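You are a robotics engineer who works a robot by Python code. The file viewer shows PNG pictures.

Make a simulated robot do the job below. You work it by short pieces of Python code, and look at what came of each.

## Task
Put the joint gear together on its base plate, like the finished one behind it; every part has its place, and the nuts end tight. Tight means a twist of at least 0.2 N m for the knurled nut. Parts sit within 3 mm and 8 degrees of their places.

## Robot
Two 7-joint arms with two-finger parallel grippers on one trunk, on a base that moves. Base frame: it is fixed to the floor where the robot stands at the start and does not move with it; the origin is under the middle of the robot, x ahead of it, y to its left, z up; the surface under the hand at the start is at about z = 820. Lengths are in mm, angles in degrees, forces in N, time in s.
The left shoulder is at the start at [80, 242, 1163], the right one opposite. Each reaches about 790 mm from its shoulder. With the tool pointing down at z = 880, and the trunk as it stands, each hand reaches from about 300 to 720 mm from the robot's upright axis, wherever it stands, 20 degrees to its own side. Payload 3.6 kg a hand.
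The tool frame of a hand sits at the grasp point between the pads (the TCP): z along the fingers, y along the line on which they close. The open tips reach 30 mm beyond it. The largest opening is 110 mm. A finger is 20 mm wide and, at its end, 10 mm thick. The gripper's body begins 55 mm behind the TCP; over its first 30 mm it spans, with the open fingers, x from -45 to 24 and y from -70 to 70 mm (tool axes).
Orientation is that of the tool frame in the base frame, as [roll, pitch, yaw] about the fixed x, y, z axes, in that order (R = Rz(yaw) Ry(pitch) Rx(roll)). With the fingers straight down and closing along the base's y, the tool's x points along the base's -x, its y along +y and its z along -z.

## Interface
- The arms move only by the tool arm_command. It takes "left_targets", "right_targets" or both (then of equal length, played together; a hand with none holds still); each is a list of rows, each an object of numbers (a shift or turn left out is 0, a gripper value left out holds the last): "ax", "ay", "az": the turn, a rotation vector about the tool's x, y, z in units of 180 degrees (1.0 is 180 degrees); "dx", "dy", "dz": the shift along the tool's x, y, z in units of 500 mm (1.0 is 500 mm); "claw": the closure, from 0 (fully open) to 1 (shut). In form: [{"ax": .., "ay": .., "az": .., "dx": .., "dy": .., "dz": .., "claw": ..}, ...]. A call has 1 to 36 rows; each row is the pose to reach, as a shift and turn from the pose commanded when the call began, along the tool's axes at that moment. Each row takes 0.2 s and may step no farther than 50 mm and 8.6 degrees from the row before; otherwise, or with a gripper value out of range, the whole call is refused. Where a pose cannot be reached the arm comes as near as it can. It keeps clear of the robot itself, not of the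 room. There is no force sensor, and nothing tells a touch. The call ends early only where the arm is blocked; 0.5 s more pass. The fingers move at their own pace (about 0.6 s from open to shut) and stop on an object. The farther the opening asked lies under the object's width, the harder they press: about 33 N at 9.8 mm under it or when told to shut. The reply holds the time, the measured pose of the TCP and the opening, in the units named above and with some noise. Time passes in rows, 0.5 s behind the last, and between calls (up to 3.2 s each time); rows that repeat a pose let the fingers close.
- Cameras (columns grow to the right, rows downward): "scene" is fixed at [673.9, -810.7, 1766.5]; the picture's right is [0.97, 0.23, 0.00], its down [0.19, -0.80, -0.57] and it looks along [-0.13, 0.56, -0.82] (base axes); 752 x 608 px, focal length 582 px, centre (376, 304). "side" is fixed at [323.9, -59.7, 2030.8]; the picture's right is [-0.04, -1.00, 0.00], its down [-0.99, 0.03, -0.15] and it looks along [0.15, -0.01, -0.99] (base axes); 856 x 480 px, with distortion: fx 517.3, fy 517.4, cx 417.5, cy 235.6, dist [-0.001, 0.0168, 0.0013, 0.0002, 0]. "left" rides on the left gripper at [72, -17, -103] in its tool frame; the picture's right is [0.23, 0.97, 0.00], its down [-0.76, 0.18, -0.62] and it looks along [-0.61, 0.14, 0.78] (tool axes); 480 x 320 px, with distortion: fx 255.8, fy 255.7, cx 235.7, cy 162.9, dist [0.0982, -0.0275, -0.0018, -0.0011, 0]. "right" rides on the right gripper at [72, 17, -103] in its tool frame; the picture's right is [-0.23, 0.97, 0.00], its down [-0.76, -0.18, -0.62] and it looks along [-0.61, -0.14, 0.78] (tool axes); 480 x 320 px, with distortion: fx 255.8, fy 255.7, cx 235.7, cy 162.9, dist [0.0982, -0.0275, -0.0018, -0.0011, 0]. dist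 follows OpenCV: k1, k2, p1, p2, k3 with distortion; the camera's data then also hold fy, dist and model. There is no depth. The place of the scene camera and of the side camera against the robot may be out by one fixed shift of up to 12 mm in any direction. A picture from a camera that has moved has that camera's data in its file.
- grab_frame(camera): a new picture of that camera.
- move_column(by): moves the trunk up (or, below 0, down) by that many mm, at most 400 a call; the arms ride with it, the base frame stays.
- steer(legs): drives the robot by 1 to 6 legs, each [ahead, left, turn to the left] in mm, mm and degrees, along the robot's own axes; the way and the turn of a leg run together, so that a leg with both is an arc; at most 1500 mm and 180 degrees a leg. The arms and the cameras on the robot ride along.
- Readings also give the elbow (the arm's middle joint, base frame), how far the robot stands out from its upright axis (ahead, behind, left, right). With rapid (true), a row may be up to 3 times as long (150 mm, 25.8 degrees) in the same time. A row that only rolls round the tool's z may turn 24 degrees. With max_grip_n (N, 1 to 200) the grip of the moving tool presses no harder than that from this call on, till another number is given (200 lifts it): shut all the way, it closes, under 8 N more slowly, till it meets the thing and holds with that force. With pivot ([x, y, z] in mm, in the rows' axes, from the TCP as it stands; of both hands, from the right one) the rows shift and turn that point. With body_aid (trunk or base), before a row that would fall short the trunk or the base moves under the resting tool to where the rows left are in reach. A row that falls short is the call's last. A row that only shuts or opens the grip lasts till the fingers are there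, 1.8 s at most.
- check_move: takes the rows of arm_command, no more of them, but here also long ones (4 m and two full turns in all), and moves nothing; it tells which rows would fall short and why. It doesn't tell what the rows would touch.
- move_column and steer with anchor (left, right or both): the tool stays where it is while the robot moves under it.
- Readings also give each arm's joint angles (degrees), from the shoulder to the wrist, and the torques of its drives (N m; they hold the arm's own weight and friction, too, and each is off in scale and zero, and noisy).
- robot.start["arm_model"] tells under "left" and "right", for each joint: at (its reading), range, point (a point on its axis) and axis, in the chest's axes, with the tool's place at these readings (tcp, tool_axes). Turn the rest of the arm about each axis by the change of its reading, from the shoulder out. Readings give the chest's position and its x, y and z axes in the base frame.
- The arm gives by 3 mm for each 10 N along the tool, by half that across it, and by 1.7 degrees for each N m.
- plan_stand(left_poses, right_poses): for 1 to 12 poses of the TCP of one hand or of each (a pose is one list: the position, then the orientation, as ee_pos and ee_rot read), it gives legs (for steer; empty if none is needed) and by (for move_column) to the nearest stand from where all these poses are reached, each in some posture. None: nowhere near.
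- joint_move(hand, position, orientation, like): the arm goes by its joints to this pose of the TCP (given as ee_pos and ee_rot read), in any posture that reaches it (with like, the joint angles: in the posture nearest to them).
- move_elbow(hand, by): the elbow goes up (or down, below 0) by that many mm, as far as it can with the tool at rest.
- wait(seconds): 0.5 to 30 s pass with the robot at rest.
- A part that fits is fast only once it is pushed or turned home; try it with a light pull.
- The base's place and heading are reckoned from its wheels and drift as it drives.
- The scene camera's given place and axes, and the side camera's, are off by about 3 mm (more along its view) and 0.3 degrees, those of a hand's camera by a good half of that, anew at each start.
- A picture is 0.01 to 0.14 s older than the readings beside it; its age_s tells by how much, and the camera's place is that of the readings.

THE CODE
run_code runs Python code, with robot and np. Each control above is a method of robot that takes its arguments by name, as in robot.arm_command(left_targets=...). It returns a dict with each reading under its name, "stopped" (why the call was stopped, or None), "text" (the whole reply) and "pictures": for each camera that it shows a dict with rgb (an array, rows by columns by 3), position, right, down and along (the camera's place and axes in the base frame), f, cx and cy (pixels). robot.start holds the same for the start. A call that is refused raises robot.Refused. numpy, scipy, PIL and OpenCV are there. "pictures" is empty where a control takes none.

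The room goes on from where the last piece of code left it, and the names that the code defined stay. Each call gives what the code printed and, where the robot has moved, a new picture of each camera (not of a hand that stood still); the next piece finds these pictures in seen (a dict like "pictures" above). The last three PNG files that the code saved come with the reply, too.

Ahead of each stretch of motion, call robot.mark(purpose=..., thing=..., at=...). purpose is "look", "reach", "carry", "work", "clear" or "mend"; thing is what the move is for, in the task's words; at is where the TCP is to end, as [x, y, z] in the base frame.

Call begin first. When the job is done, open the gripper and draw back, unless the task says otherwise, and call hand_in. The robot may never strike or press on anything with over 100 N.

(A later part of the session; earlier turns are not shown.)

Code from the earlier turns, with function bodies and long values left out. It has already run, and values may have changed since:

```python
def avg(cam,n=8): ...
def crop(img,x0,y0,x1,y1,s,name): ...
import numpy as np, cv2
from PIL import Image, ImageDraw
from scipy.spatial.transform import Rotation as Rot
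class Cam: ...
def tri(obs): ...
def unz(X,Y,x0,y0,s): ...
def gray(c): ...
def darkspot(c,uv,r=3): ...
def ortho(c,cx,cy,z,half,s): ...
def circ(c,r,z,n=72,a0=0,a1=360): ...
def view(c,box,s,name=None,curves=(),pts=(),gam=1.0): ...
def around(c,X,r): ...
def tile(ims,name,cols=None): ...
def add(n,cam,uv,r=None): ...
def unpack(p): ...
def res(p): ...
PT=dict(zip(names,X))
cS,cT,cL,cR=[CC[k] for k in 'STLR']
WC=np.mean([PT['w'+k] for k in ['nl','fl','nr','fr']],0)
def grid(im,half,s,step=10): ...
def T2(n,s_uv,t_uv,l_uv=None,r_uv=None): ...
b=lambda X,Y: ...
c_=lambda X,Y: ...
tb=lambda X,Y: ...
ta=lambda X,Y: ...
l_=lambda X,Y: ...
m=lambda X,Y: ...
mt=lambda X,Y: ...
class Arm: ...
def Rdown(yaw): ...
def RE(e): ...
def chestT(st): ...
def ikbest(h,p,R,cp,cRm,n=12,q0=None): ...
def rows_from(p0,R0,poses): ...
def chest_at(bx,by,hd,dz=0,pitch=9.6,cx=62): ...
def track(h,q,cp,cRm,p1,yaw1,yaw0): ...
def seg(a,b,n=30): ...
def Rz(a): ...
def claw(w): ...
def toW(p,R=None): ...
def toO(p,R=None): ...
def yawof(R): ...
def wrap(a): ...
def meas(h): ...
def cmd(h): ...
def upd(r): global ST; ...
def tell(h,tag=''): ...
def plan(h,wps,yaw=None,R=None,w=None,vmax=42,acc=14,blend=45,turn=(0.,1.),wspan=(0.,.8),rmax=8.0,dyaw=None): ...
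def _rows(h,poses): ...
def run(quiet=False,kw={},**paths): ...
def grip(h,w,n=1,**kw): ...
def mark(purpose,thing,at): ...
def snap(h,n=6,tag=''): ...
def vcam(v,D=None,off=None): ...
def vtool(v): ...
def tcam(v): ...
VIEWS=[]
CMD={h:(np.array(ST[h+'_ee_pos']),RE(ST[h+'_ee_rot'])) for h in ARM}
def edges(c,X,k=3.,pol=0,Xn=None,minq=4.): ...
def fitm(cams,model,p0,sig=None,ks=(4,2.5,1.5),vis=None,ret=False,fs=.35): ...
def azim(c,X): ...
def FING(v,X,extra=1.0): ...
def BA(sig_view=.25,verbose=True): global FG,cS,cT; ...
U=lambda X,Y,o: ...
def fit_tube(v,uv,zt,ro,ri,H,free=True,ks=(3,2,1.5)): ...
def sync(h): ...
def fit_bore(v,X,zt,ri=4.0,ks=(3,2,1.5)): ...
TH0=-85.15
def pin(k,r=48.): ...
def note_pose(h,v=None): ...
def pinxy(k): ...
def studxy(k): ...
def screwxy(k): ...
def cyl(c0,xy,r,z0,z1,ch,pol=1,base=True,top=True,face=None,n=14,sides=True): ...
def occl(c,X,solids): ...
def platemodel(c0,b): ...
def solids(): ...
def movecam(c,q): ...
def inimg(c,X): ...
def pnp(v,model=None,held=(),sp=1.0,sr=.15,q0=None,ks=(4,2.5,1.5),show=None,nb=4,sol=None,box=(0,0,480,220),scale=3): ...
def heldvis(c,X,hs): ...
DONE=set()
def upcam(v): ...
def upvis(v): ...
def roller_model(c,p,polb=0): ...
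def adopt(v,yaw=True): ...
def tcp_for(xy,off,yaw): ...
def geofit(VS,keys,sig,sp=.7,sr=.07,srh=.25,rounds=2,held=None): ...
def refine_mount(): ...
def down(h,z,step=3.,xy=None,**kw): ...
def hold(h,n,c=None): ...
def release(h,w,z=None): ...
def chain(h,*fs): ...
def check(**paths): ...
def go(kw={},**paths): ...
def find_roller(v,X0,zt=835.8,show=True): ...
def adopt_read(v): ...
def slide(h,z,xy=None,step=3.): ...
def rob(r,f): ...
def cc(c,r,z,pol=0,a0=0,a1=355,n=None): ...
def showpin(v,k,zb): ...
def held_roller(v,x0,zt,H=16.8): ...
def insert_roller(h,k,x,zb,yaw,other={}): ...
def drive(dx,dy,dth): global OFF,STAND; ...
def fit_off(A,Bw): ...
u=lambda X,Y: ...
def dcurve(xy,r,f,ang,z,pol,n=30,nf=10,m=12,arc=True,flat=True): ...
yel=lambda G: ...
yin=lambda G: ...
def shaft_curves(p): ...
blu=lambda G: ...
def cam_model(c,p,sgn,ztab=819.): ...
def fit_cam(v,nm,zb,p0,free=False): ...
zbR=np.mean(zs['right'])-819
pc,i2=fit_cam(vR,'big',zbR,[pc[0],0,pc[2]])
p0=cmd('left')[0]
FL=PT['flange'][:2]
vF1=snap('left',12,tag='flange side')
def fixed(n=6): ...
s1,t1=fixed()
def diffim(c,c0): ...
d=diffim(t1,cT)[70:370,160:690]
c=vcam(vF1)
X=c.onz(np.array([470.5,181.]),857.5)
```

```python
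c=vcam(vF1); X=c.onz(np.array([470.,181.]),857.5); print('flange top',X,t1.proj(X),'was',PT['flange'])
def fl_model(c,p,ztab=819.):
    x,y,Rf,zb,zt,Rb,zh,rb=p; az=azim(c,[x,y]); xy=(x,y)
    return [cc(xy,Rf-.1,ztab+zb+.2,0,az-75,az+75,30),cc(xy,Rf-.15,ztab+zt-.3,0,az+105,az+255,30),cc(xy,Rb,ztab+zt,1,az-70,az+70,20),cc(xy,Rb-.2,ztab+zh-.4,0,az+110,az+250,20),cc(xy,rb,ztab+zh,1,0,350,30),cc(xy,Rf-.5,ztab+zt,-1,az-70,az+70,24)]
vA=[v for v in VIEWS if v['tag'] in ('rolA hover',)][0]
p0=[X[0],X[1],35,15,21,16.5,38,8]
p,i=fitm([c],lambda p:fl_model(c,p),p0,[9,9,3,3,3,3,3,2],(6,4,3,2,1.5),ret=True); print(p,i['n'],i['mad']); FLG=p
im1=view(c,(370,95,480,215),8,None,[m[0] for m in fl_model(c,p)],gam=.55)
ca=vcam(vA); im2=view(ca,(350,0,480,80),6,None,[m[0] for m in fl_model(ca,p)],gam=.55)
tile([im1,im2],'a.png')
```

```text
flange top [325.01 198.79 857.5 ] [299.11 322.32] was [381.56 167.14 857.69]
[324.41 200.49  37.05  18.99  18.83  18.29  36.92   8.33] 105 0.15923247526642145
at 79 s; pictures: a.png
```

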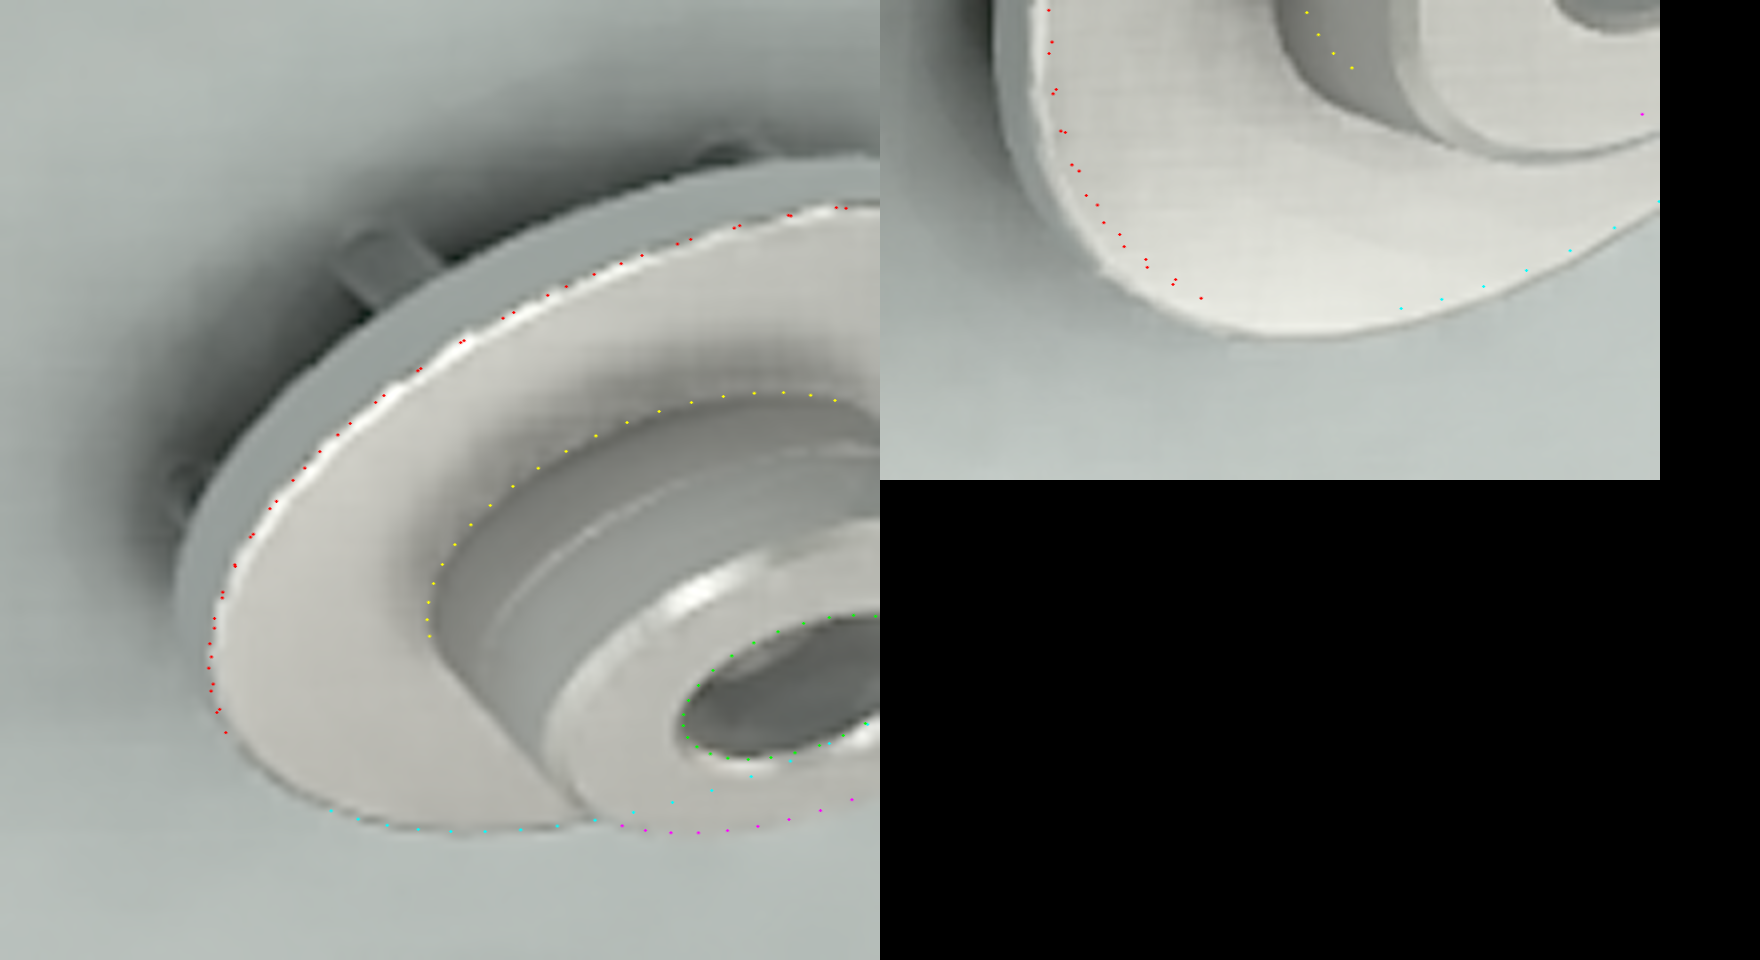

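```python
adopt_read(vF1)
def cam_hole(p,nm): 
    sgn=-1 if nm=='big' else 1; return p[:2]-sgn*p[4]*np.array([np.cos(np.radians(p[2])),np.sin(np.radians(p[2]))])
yawc=94.85-pc[2]; t=tcp_for(WC,cam_hole(pc,'big'),yawc); p1=cmd('right')[0]; p0=cmd('left')[0]
pr=plan('right',[[p1[0]-3,p1[1],935],[*t,945],[*t,886]],yaw=yawc,blend=30,turn=(.08,.85))
pl=plan('left',[[400,112,925],[324,199,925],[324,199,905]],yaw=205,w=56,blend=30,vmax=30)
mark('carry','large cam',[*t,863])
go(right=pr,left=pl)
vF2=snap('left',tag='flange hover'); vR=snap('right',tag='shaft hover')
HC=[(0,0,17,25,34)]
c=pnp(vR,held=HC,sp=2,sr=.15,ks=(7,4,2,1.5),show='a.png',box=(0,0,480,200),scale=3); adopt(vR)
pc,i2=fit_cam(vR,'big',zbR,pc[:3]); tile([i2],'b.png')
```

```text
r p [466.49 -83.54 887.7 ] yaw 95.4 p-cmd [ 0.51 -0.1   1.7 ] rot-cmd [ 0.05 -0.5  -0.02] w 32.1 q [  91   -1  -97   97 -132  102  -10] t7 -0.1
 l p [325.29 199.46 905.7 ] yaw -155.2 p-cmd [1.29 0.46 0.7 ] rot-cmd [ 0.13 -0.27 -0.22] w 56.1 q [ 102   92 -107  133  108  -95   76] t7 0.05
pnp shaft hover dcam [-0.12 -0.13 -0.22 -0.1  -0.07  0.16] b [-0.03  0.01  0.07 -0.01] n 409 mad 0.27 sd [0.24 0.18 0.15] TCP [466.35 -82.74 885.69] yaw 95.57 tilt [ 0.54 -0.13]
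a.png origin 0 0 scale 3
adopt: seen-cmd [ 0.38  0.7  -0.31] dyaw 0.18
shaft hover big [-0.04 -0.06 -1.03 16.41  3.99  8.17  5.08  7.98] 75 0.27
at 84 s; pictures: scene, right, left, side, a.png, b.png
```

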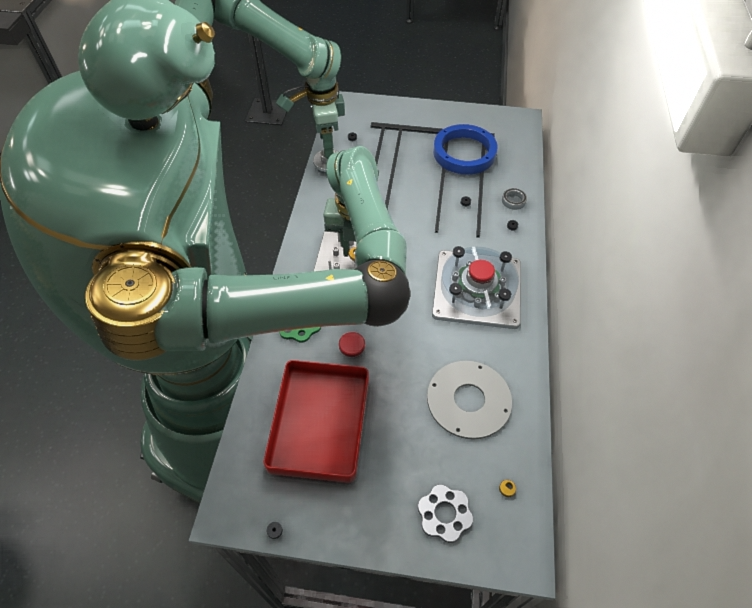

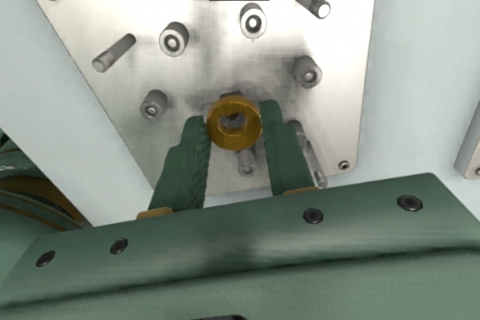

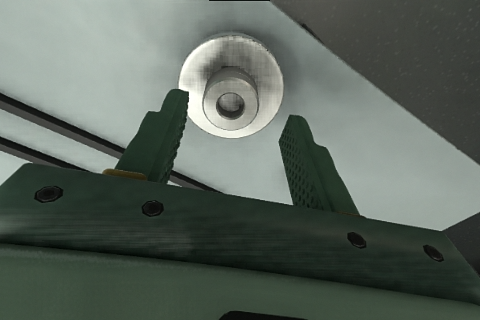

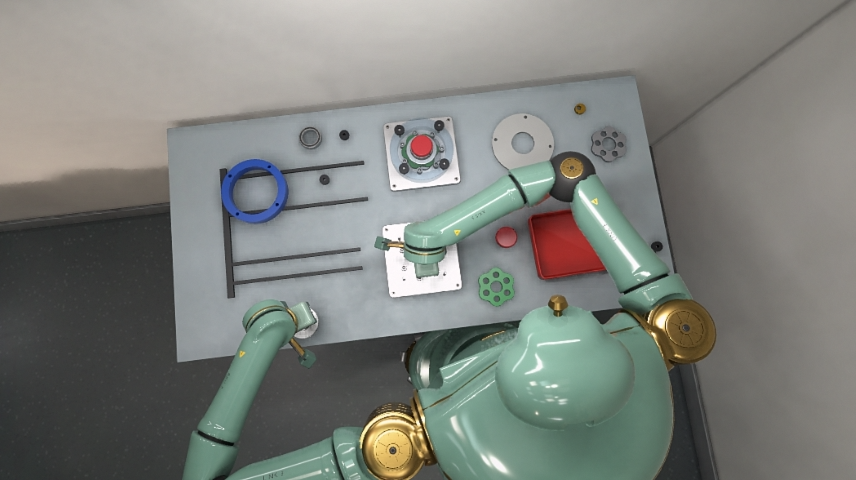

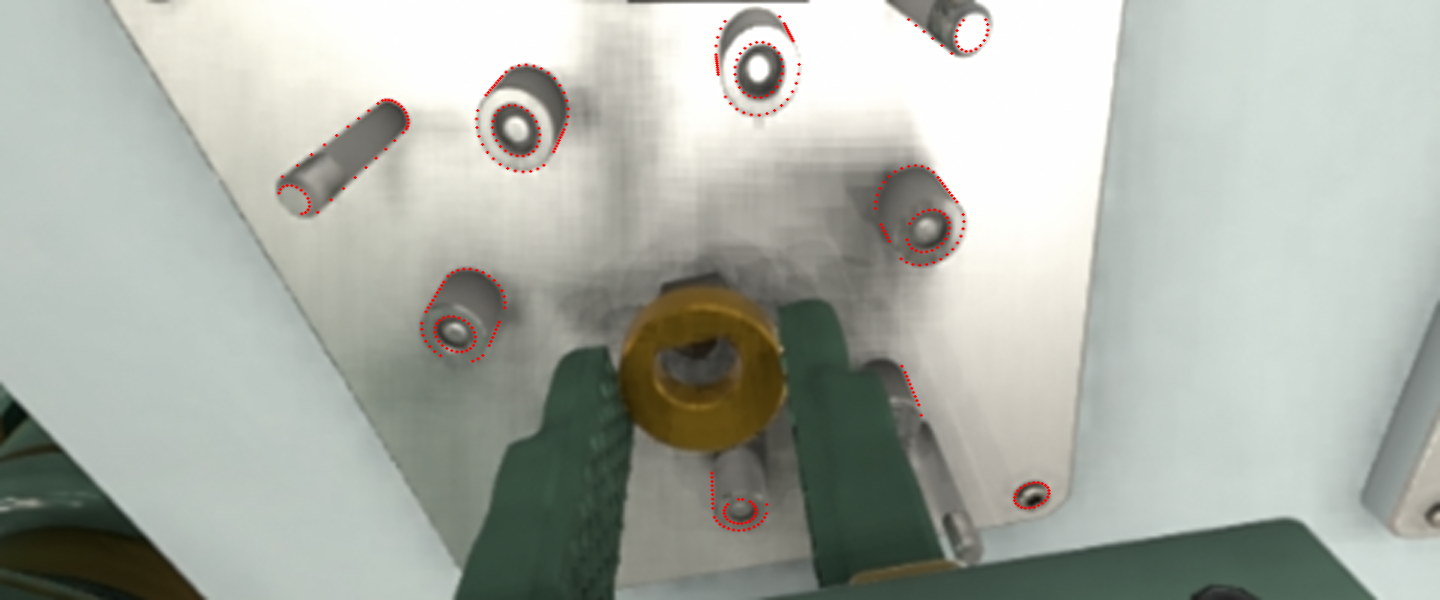

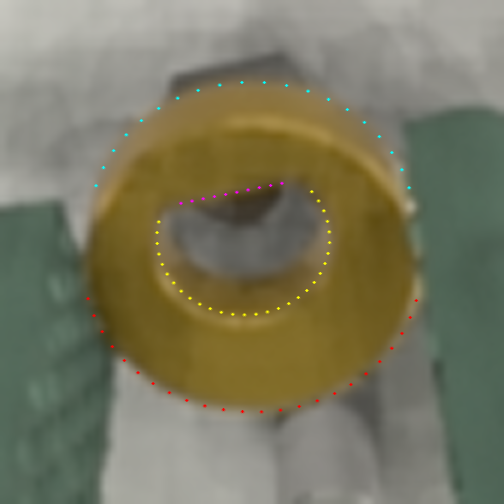

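```python
def untilt(h,rx,ry):
    p,R=cmd(h); CMD[h]=toO(p,Rot.from_rotvec(np.radians([rx,ry,0])).as_matrix()@R)
untilt('right',.08,-.4); untilt('left',.2,-.1)
yawc=94.85+0.8; hole=cam_hole(pc,'big'); t=tcp_for(WC,hole,yawc)
run(right=plan('right',[[*t,873.7]],yaw=yawc,vmax=5,acc=4))
vR=snap('right',tag='shaft hover2'); c=pnp(vR,held=HC,sp=1.5,sr=.15); e=vR['tool'][0]-cmd('right')[0]; adopt(vR)
pc,i2=fit_cam(vR,'big',zbR,pc[:3])
def hole_world(v,p,nm,zb):
    pt,R=v['tool']; hh=cam_hole(p,nm); return pt+R@np.array([hh[0],-hh[1],zb]), yawof(R)+p[2]
print(hole_world(vR,pc,'big',zbR),WC)
tile([i2,view(c,around(c,[*WC[:2],842],42),6,None,shaft_curves([7.8,5,8.3,5.5,3.3,17,94.85]),gam=.7)],'b.png')
```

```text
r p [465.29 -82.63 874.8 ] yaw 95.3 p-cmd [-0.71  0.81  1.1 ] rot-cmd [-0.11  0.09 -0.37] w 32.1 q [  89   -1  -97   96 -133  102  -10] t7 -0.04
pnp shaft hover2 dcam [ 0.33 -1.7  -1.52 -0.05  0.07  0.22] b [-0.03  0.05  0.1   0.03] n 392 mad 0.29 sd [0.24 0.15 0.14] TCP [465.74 -83.11 873.37] yaw 95.52 tilt [-0.08 -0.19]
adopt: seen-cmd [-0.27  0.33 -0.33] dyaw -0.13
shaft hover2 big [ 0.07 -0.12  1.11 16.42  3.99  8.26  5.13  7.99] 79 0.21
(array([465.34, -79.19, 840.18]), np.float64(96.63163371872494)) [465.75 -79.5  829.03]
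at 85 s; pictures: scene, right, side, b.png
```

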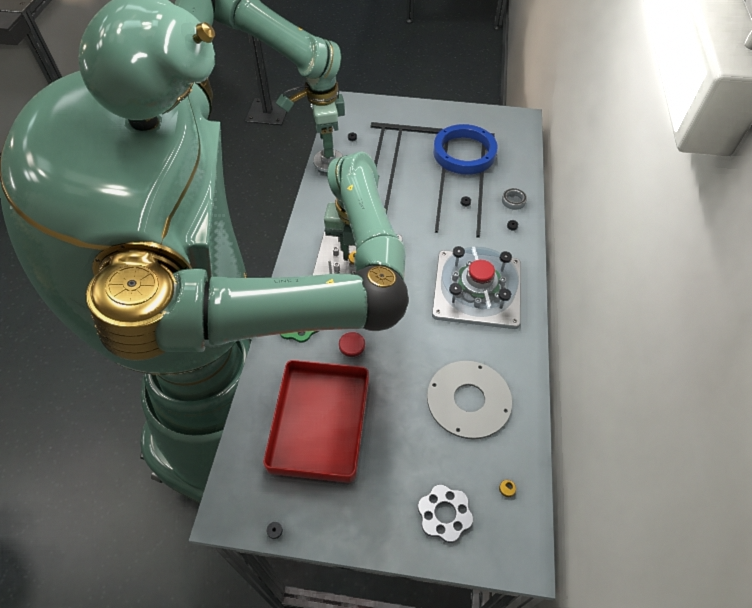

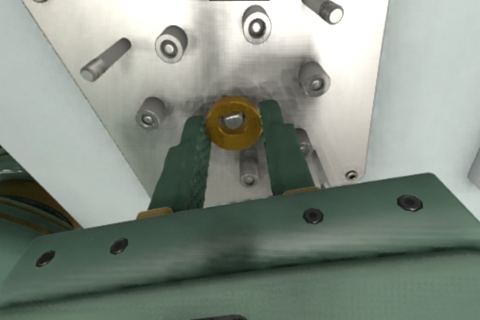

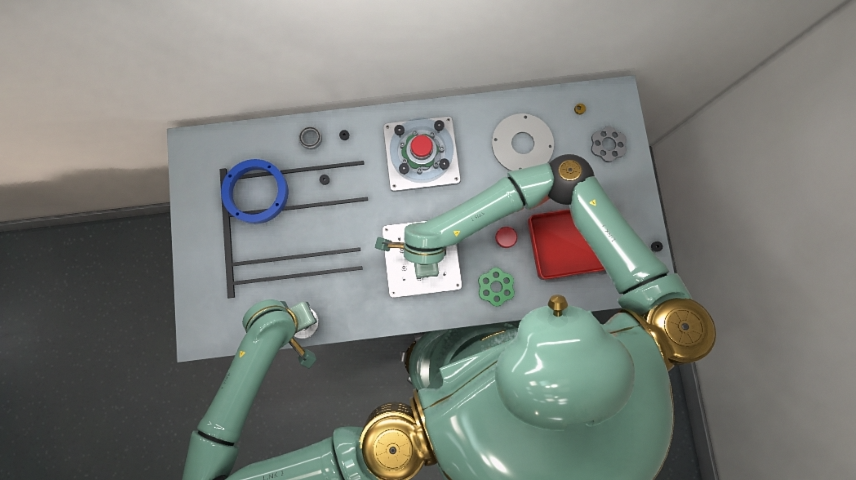

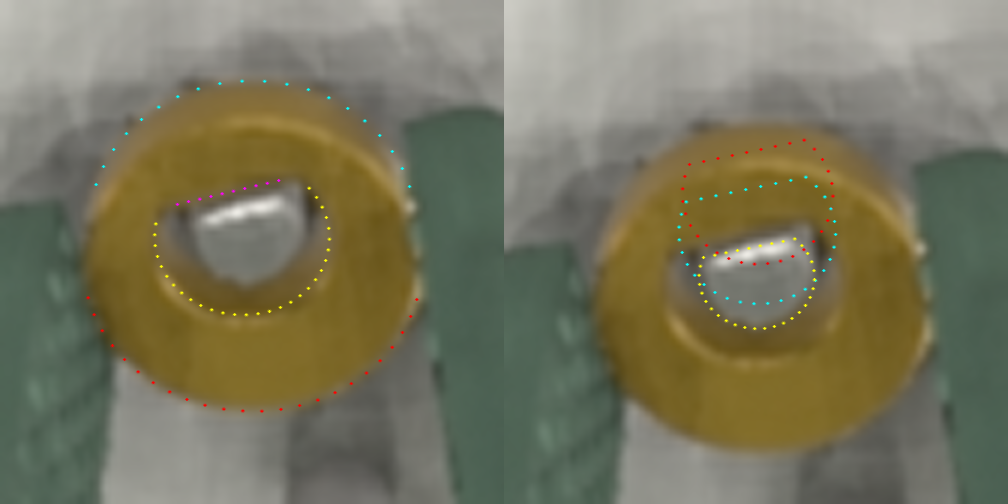

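```python
yawc=95.3; t=tcp_for(WC,(4.0,-0.1),yawc)
run(right=plan('right',[[*t,872.3],[*t,867.5]],yaw=yawc,vmax=1.8,acc=1.8,turn=(0,.25),blend=.5))
vR=snap('right',tag='cam1 in'); c=pnp(vR,held=HC,sp=1.5,sr=.15); e=vR['tool'][0]-cmd('right')[0]; print(e)
if e[2]<1.6:
    down('right',860.5,3)
    vR=snap('right',tag='cam1 seated'); c=pnp(vR,held=HC,sp=1.5,sr=.15); e=vR['tool'][0]-cmd('right')[0]; print(e)
pc2,i2=fit_cam(vR,'big',zbR,pc[:3]); print(hole_world(vR,pc2,'big',zbR))
tile([view(c,around(c,[*WC[:2],836],42),6,None,shaft_curves([7.8,5,8.3,5.5,3.3,17,94.85])[1:],gam=.7)],'b.png')
```

```text
r p [466.29 -82.24 869.6 ] yaw 95.4 p-cmd [0.28 1.26 2.1 ] rot-cmd [0.   0.   0.08] w 32.1 q [  88   -1  -98   96 -134  101  -10] t7 -0.09
pnp cam1 in dcam [-0.92  0.36 -0.63 -0.01  0.05  0.06] b [-0.03  0.04  0.11  0.01] n 360 mad 0.29 sd [0.23 0.16 0.14] TCP [465.9  -82.39 868.32] yaw 95.52 tilt [ 0.05 -0.1 ]
[-0.11  1.1   0.82]
 r p [464.89 -82.23 865.8 ] yaw 95.4 p-cmd [-1.12  1.26  5.3 ] rot-cmd [-0.08 -0.21  0.08] w 32.1 q [  88   -1  -98   96 -134  101  -10] t7 -0.03
pnp cam1 seated dcam [ 0.72  0.28 -1.51 -0.07  0.13  0.21] b [-0.04  0.05  0.11  0.02] n 354 mad 0.31 sd [0.22 0.16 0.14] TCP [465.78 -82.37 864.26] yaw 95.56 tilt [ 0.15 -0.05]
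[-0.24  1.13  3.76]
cam1 seated big [ 0.14 -0.09  0.64 16.43  4.01  8.31  5.19  7.98] 70 0.26
(array([465.51, -78.26, 831.08]), np.float64(96.19962507076727))
at 87 s; pictures: scene, right, side, b.png
```

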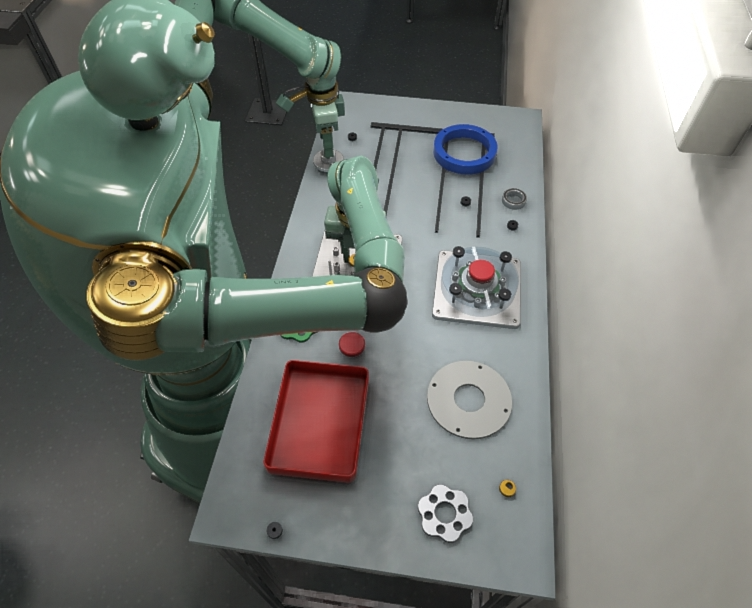

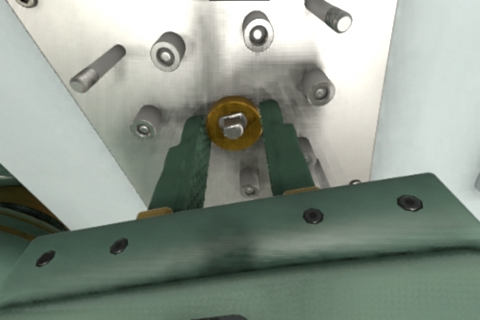

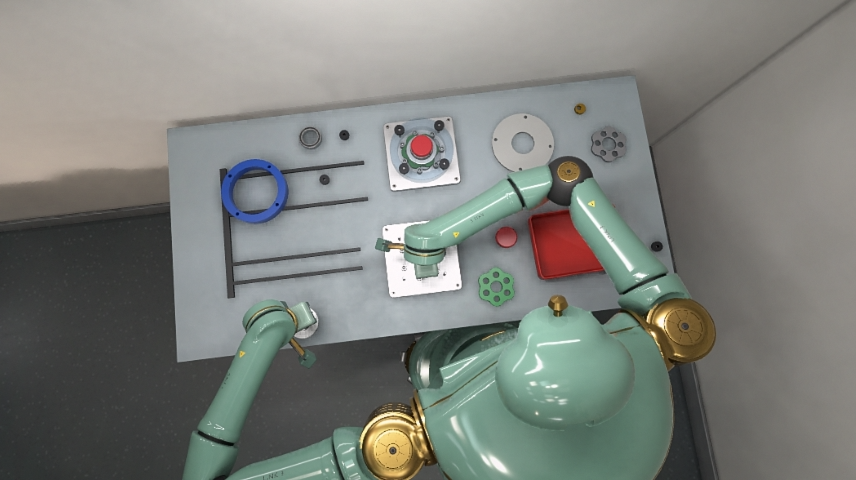

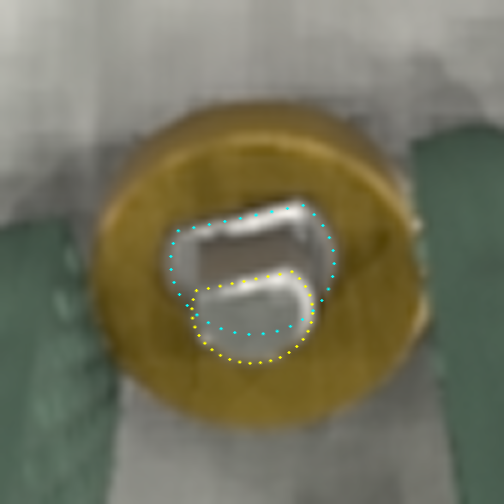

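```python
def cyclo(xy,ang,z,r,n=180,R=48.,e=4.):
    t=np.linspace(0,2*np.pi,n,endpoint=False); P=np.stack([R*np.cos(t)-e*np.cos(7*t),R*np.sin(t)-e*np.sin(7*t)],1)
    T=np.stack([-R*np.sin(t)+7*e*np.sin(7*t),R*np.cos(t)-7*e*np.cos(7*t)],1); N=np.stack([T[:,1],-T[:,0]],1); N/=np.linalg.norm(N,axis=1)[:,None]
    Q=Rz(ang)[:2,:2]; P=(P-r*N)@Q.T+xy[:2]; N=N@Q.T
    return np.c_[P,np.full(n,z)],np.c_[N,np.zeros(n)]
def disc_model(c,p,hph,ztab=819.,pol=0,az0=None):
    """ang: direction of a valley; hph: angle of the holes from it"""
    x,y,ang,r,rb,rh,Rh,H=p[:8]; xy=np.array([x,y]); out=[]
    X,N=cyclo(xy,ang,ztab+H-.25,r+.1); Xb,_=cyclo(xy,ang,ztab+.25,r+.1)
    out.append((X,X+N*.1,pol)); out.append((Xb,Xb+N*.1,pol))
    out.append(cc(xy,rb,ztab+H,pol,0,354,60))
    for k in range(6):
        a=np.radians(ang+hph+60*k); out.append(cc(xy+Rh*np.array([np.cos(a),np.sin(a)]),rh,ztab+H,pol,0,345,24))
    return out
def disc_vis(base=None):
    def f(c,X,j):
        ok=np.ones(len(X),bool) if base is None else base(c,X,j)
        if j<2:
            T=np.gradient(X,axis=0); N=np.c_[T[:,1],-T[:,0]]; N/=np.linalg.norm(N,axis=1)[:,None]; V=c.p[:2]-X[:,:2]; d=(N*V).sum(1)/np.linalg.norm(V,axis=1)
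            ok=ok&((d<-.15) if j==0 else (d>.3))
        return ok
    return f
def shown(c,M,vis): return [(m[0][vis(c,m[0],j)],(255,0,0)) for j,m in enumerate(M) if vis(c,m[0],j).any()]
ims=[]
for v in [v for v in VIEWS if v['h']=='right' and v['tag'] in('after drive','rolE hover')]:
    c=vcam(v); vis=disc_vis(lambda c,X,j:inimg(c,X)&FING(v,X))
    p,i=fitm([c],lambda p:disc_model(c,p,0),[726,-543,24,6.7,17,7.3,27,8],[9,9,9,1,1,1,1,1],(5,3,2,1.3),vis=vis,ret=True); print(p,i['n'],round(i['mad'],2))
    ims.append(view(c,around(c,[p[0],p[1],825],80),4,None,shown(c,disc_model(c,p,0),vis),gam=.8))
tile(ims,'a.png'); GD=p
```

```text
[ 725.98 -541.65   23.62    7.19   17.48    7.47   28.03    2.58] 346 0.25
[ 723.92 -541.78   23.5     6.9    16.98    7.13   27.6     7.08] 352 0.28
at 87 s; pictures: a.png
```

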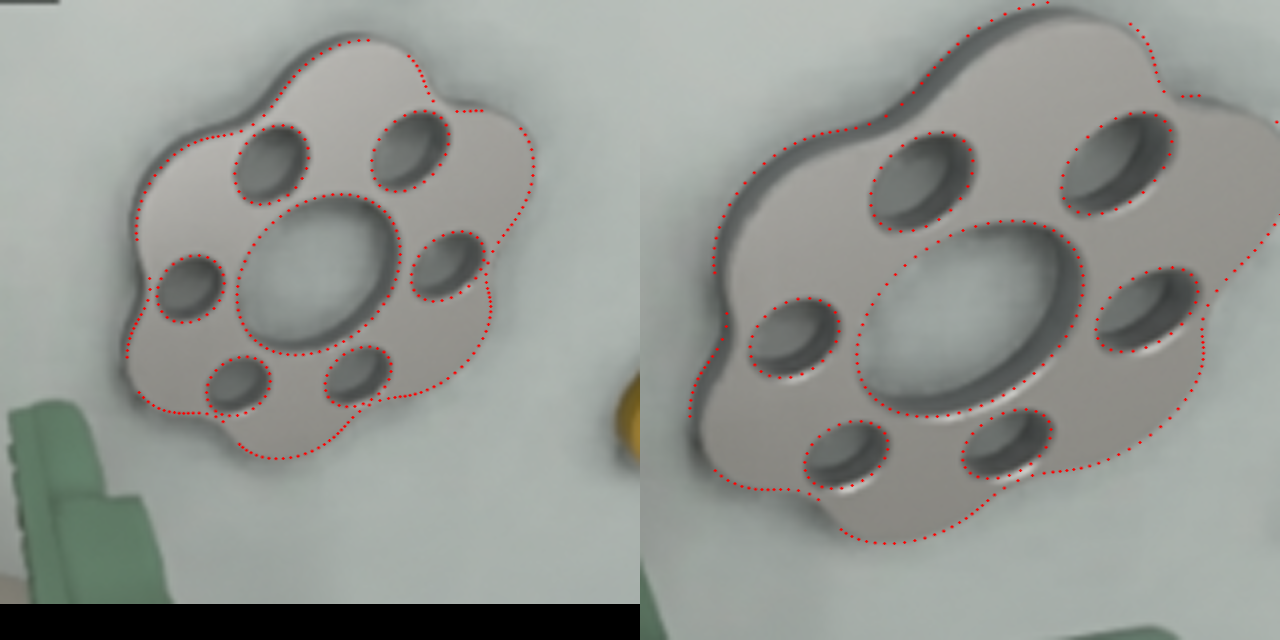

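```python
p0=cmd('right')[0]; t=tcp_for([726,-543],(5.5,0),83.5)
mark('clear','large cam',[p0[0],p0[1],930])
pr=chain('right',lambda:[(np.array([p0[0],p0[1]+.6,864.3]),cmd('right')[1],claw(42))]*2,lambda:plan('right',[[p0[0],p0[1]+.6,945],[*t,935],[*t,885]],yaw=83.5,w=106,wspan=(.2,.7),blend=35,turn=(.15,.9)))
mark('reach','grey disc',[*t,851])
go(right=pr)
vR=snap('right',tag='grey hover'); c=vcam(vR); vis=disc_vis(lambda c,X,j:inimg(c,X)&FING(vR,X))
p,i=fitm([c],lambda p:disc_model(c,p,0),[725.5,-542.5,23.5,6.9,17,7.2,27.5,7.6],[9,9,9,1,1,1,1,.3],(5,3,2,1.3),vis=vis,ret=True); print(p,i['n'],round(i['mad'],2)); GD=p
view(c,around(c,[p[0],p[1],825],95),5,'a.png',shown(c,disc_model(c,p,0),vis),gam=.8)
```

```text
r p [ 722.8  -548.38  885.  ] yaw 83.3 p-cmd [-2.57  0.08  0.  ] rot-cmd [ 0.22  0.18 -0.22] w 106.1 q [  94   72  -99   95 -119   90  -68] t7 -0.05
[ 724.26 -541.52   23.69    7.73   17.21    7.34   27.54    7.27] 348 0.26
a.png origin 135 0 scale 5
at 91 s; pictures: scene, right, side, a.png
```

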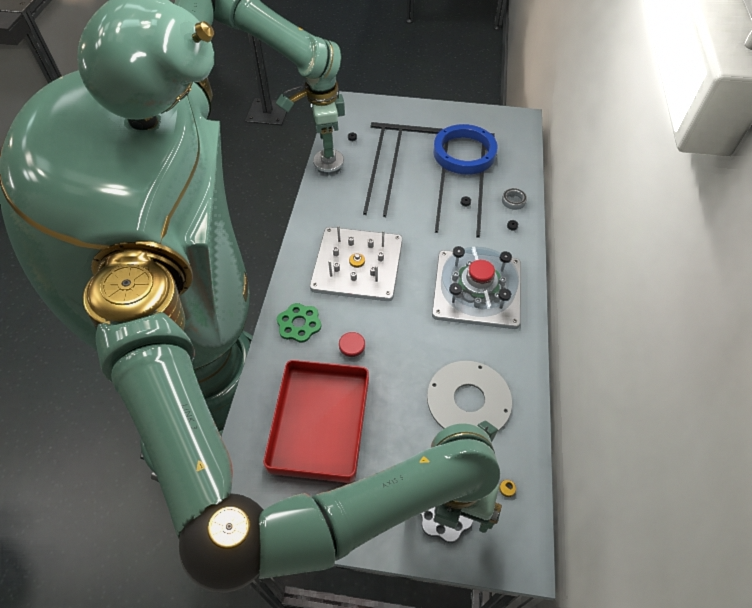

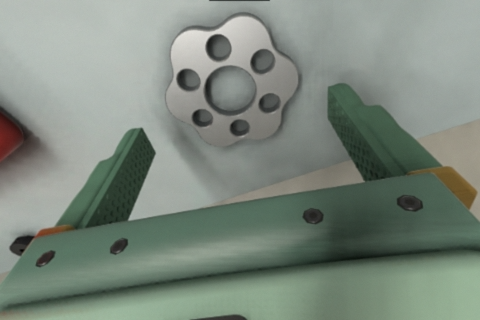

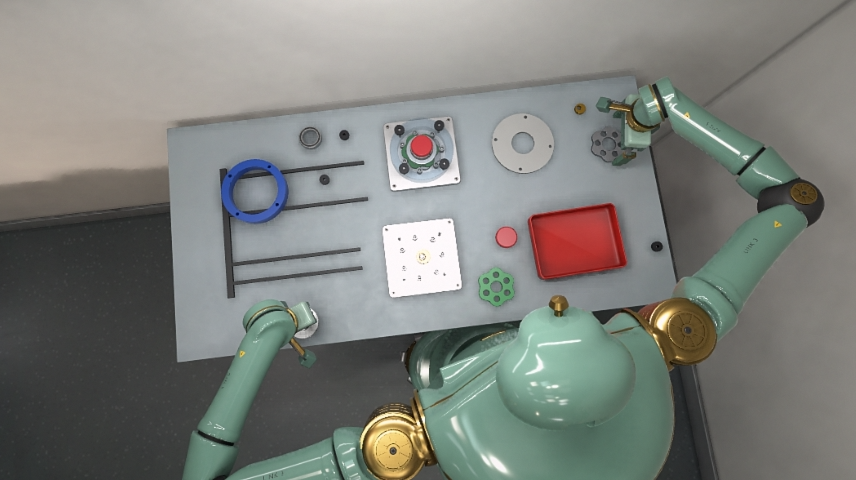

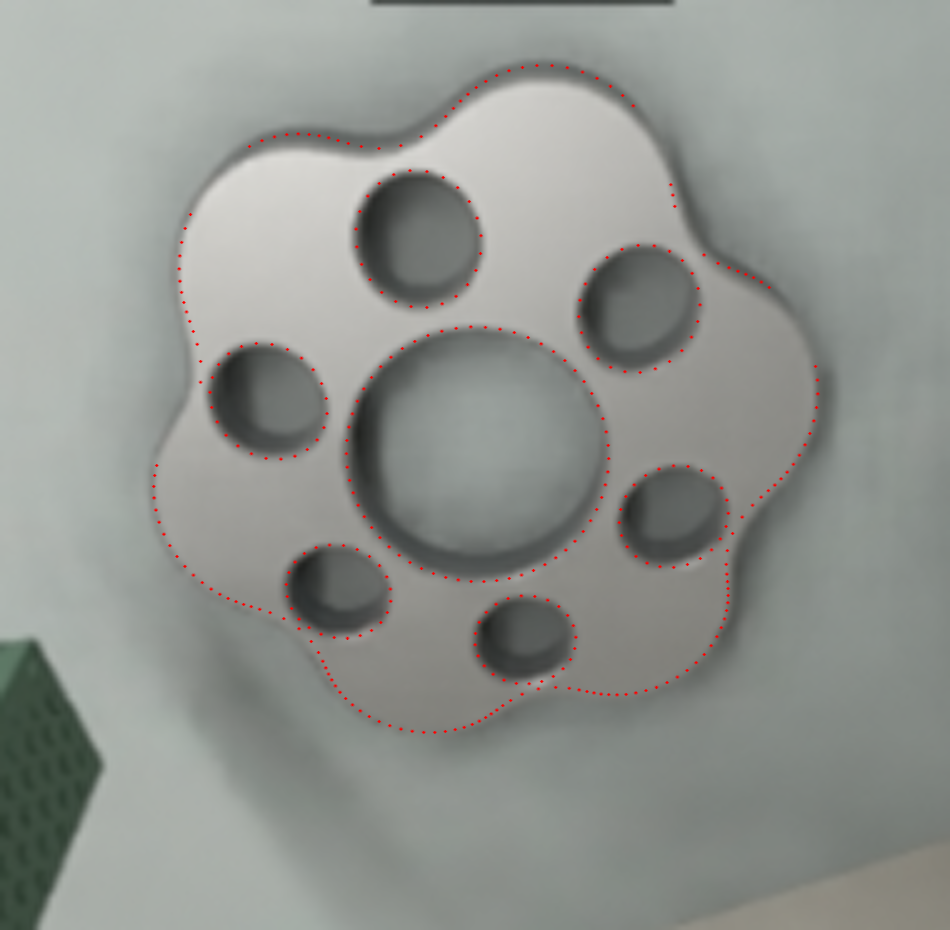

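```python
adopt_read(vR); t=tcp_for(GD[:2],(5.5,0),83.7)
run(right=plan('right',[[*t,868],[*t,850.5]],yaw=83.7,vmax=14,acc=8))
vR=snap('right',tag='grey low'); zs=[cmd('right')[0][2],meas('right')[0][2]-.7,vtool(vR)[0][2]-.7]; print(zs)
DG=[7.5,17.1,7.3,27.5,7.6]
def fit_disc(v,hph,p0,zb,sz=.01,G=None,pol=0,show=True,ks=(4,2.5,1.3)):
    c=upcam(v); G=DG if G is None else G; b=upvis(v); vis=disc_vis(lambda c,X,j:inimg(c,X)&b(c,X,j,1.))
    M=lambda p:disc_model(c,[*p[:3],*p[4:8],G[4]],hph,-p[3],pol)
    def M2(p):
        q=p.copy(); return disc_model(c,[q[0],q[1],q[2],q[4],q[5],q[6],G[3],G[4]],hph,-q[3],pol)
    p,i=fitm([c],M2,[*p0,zb,*G[:3]],[5,5,5,sz,.3,.2,.2],ks,vis=vis,ret=True); print(v['tag'],'disc in tool',p,i['n'],round(i['mad'],2))
    return p,view(c,around(c,[p[0],p[1],-p[3]+6],100),4,None,shown(c,M2(p),vis),gam=.8)
pd,im=fit_disc(vR,0,[5.5,0,0],np.mean(zs)-819,2)
assert abs(pd[1])<3 and 3<pd[0]<7.2
grip('right',0)
vR=snap('right',tag='grey held'); pd,im2=fit_disc(vR,0,[pd[0],0,pd[2]],pd[3],2); tile([im,im2],'a.png')
```

```text
r p [ 723.21 -546.48  851.  ] yaw 83.8 p-cmd [-0.44  0.5   0.5 ] rot-cmd [0.22 0.18 0.08] w 106.1 q [  90   70 -100   92 -119   85  -67] t7 -0.05
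[np.float64(850.4999999999998), np.float64(850.2999999999998), np.float64(850.1818689612065)]
grey low disc in tool [ 5.65  0.91 -0.24 32.81  7.25 17.08  7.16] 345 0.3
 r p [ 723.41 -546.38  850.8 ] yaw 83.8 p-cmd [-0.24  0.6   0.3 ] rot-cmd [0.12 0.19 0.08] w 88.1 q [  90   70 -100   92 -119   85  -67] t7 -0.07
grey held disc in tool [ 5.58  0.01 -0.25 32.45  7.16 17.09  7.16] 341 0.29
at 93 s; pictures: scene, right, side, a.png
```

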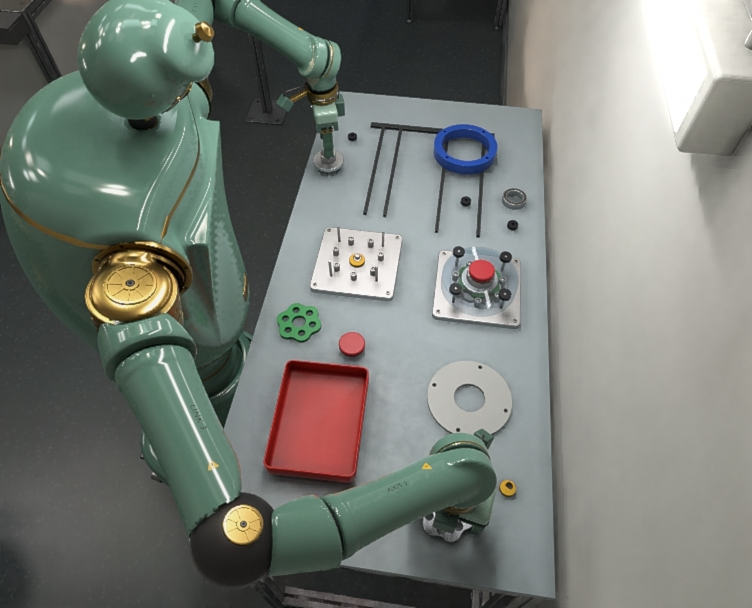

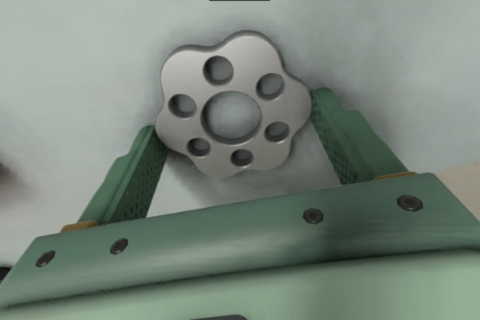

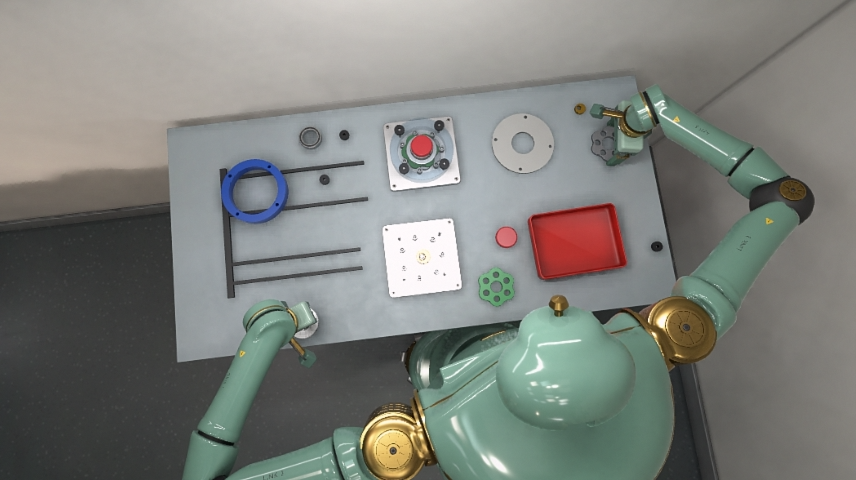

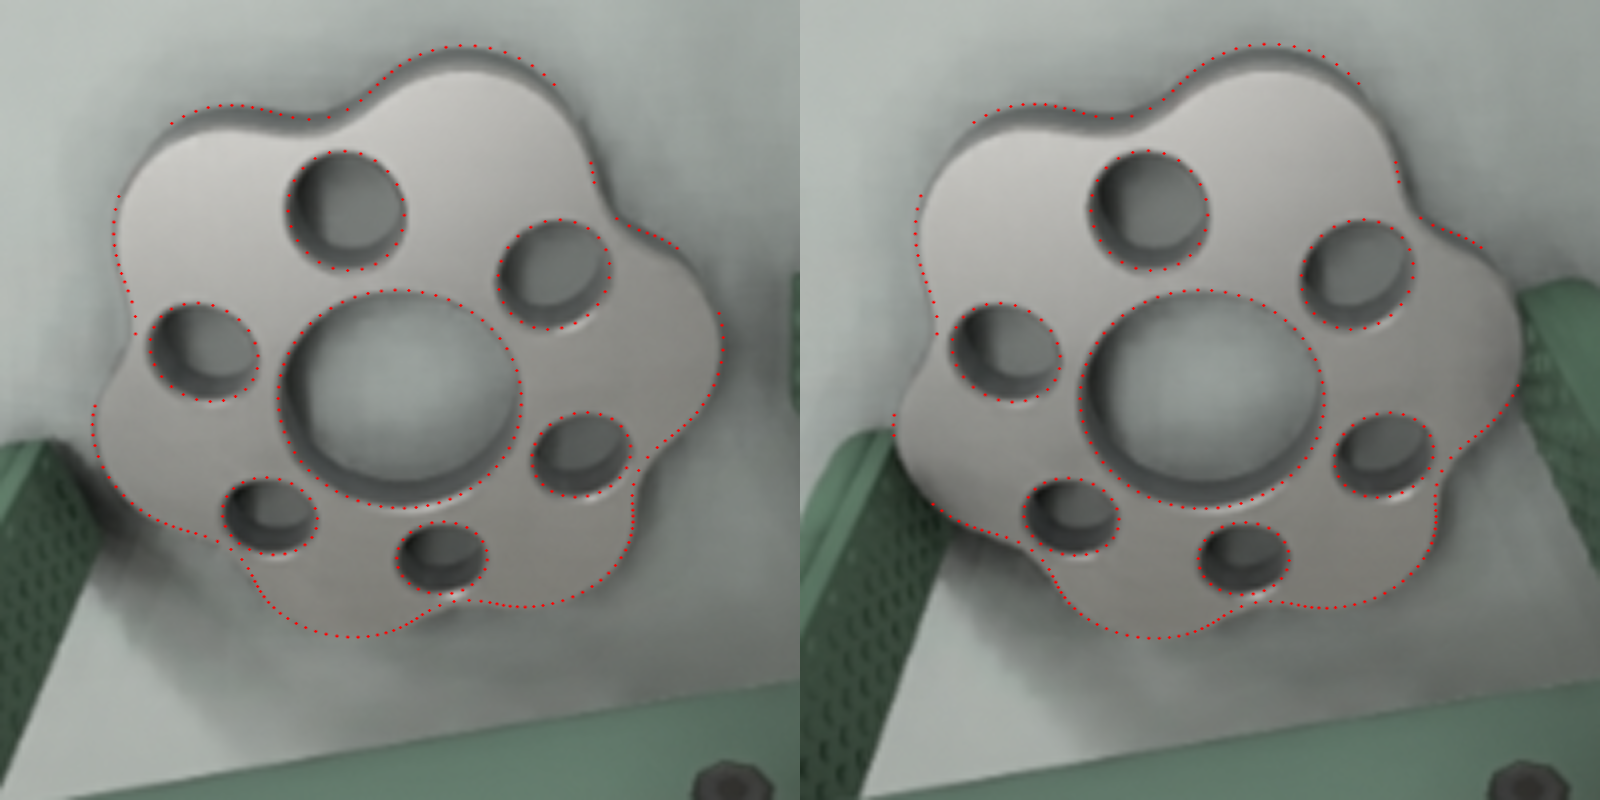

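```python
uE=np.array([np.cos(np.radians(TH0)),np.sin(np.radians(TH0))]); DC1=WC[:2]+4*uE; DC2=WC[:2]-4*uE
yawd=94.85-pd[2]; t=tcp_for(DC1,pd[:2],yawd); p1=cmd('right')[0]
mark('carry','grey disc',[*t,862])
go(right=plan('right',[[p1[0],p1[1],940],[*t,940],[*t,885]],yaw=yawd,blend=28,vmax=36,acc=11,turn=(.1,.85)))
vR=snap('right',tag='grey over')
HD=[(5.6,0,45,24,33)]
c=pnp(vR,held=HD,sp=2,sr=.12,ks=(7,4,2,1.5),show='a.png',box=(0,0,480,220),scale=3); adopt(vR)
pd2,im=fit_disc(vR,0,pd[:3],pd[3],1); tile([im],'b.png')
```

```text
r p [466.18 -87.23 884.7 ] yaw 94.8 p-cmd [-0.41  1.81 -0.3 ] rot-cmd [-0.1  -0.01 -0.32] w 88.1 q [  89    0  -96   98 -133  103  -10] t7 -0.03
pnp grey over dcam [-1.62 -1.06 -0.71 -0.08  0.02  0.27] b [-0.03  0.03  0.07  0.07] n 265 mad 0.22 sd [0.26 0.2  0.19] TCP [466.79 -87.59 884.06] yaw 95.09 tilt [-0.1  -0.25]
a.png origin 0 0 scale 3
adopt: seen-cmd [ 0.21  1.45 -0.94] dyaw -0.01
grey over disc in tool [ 5.52  0.07 -0.29 32.28  7.19 16.69  7.41] 322 0.35
at 98 s; pictures: scene, right, side, a.png, b.png
```

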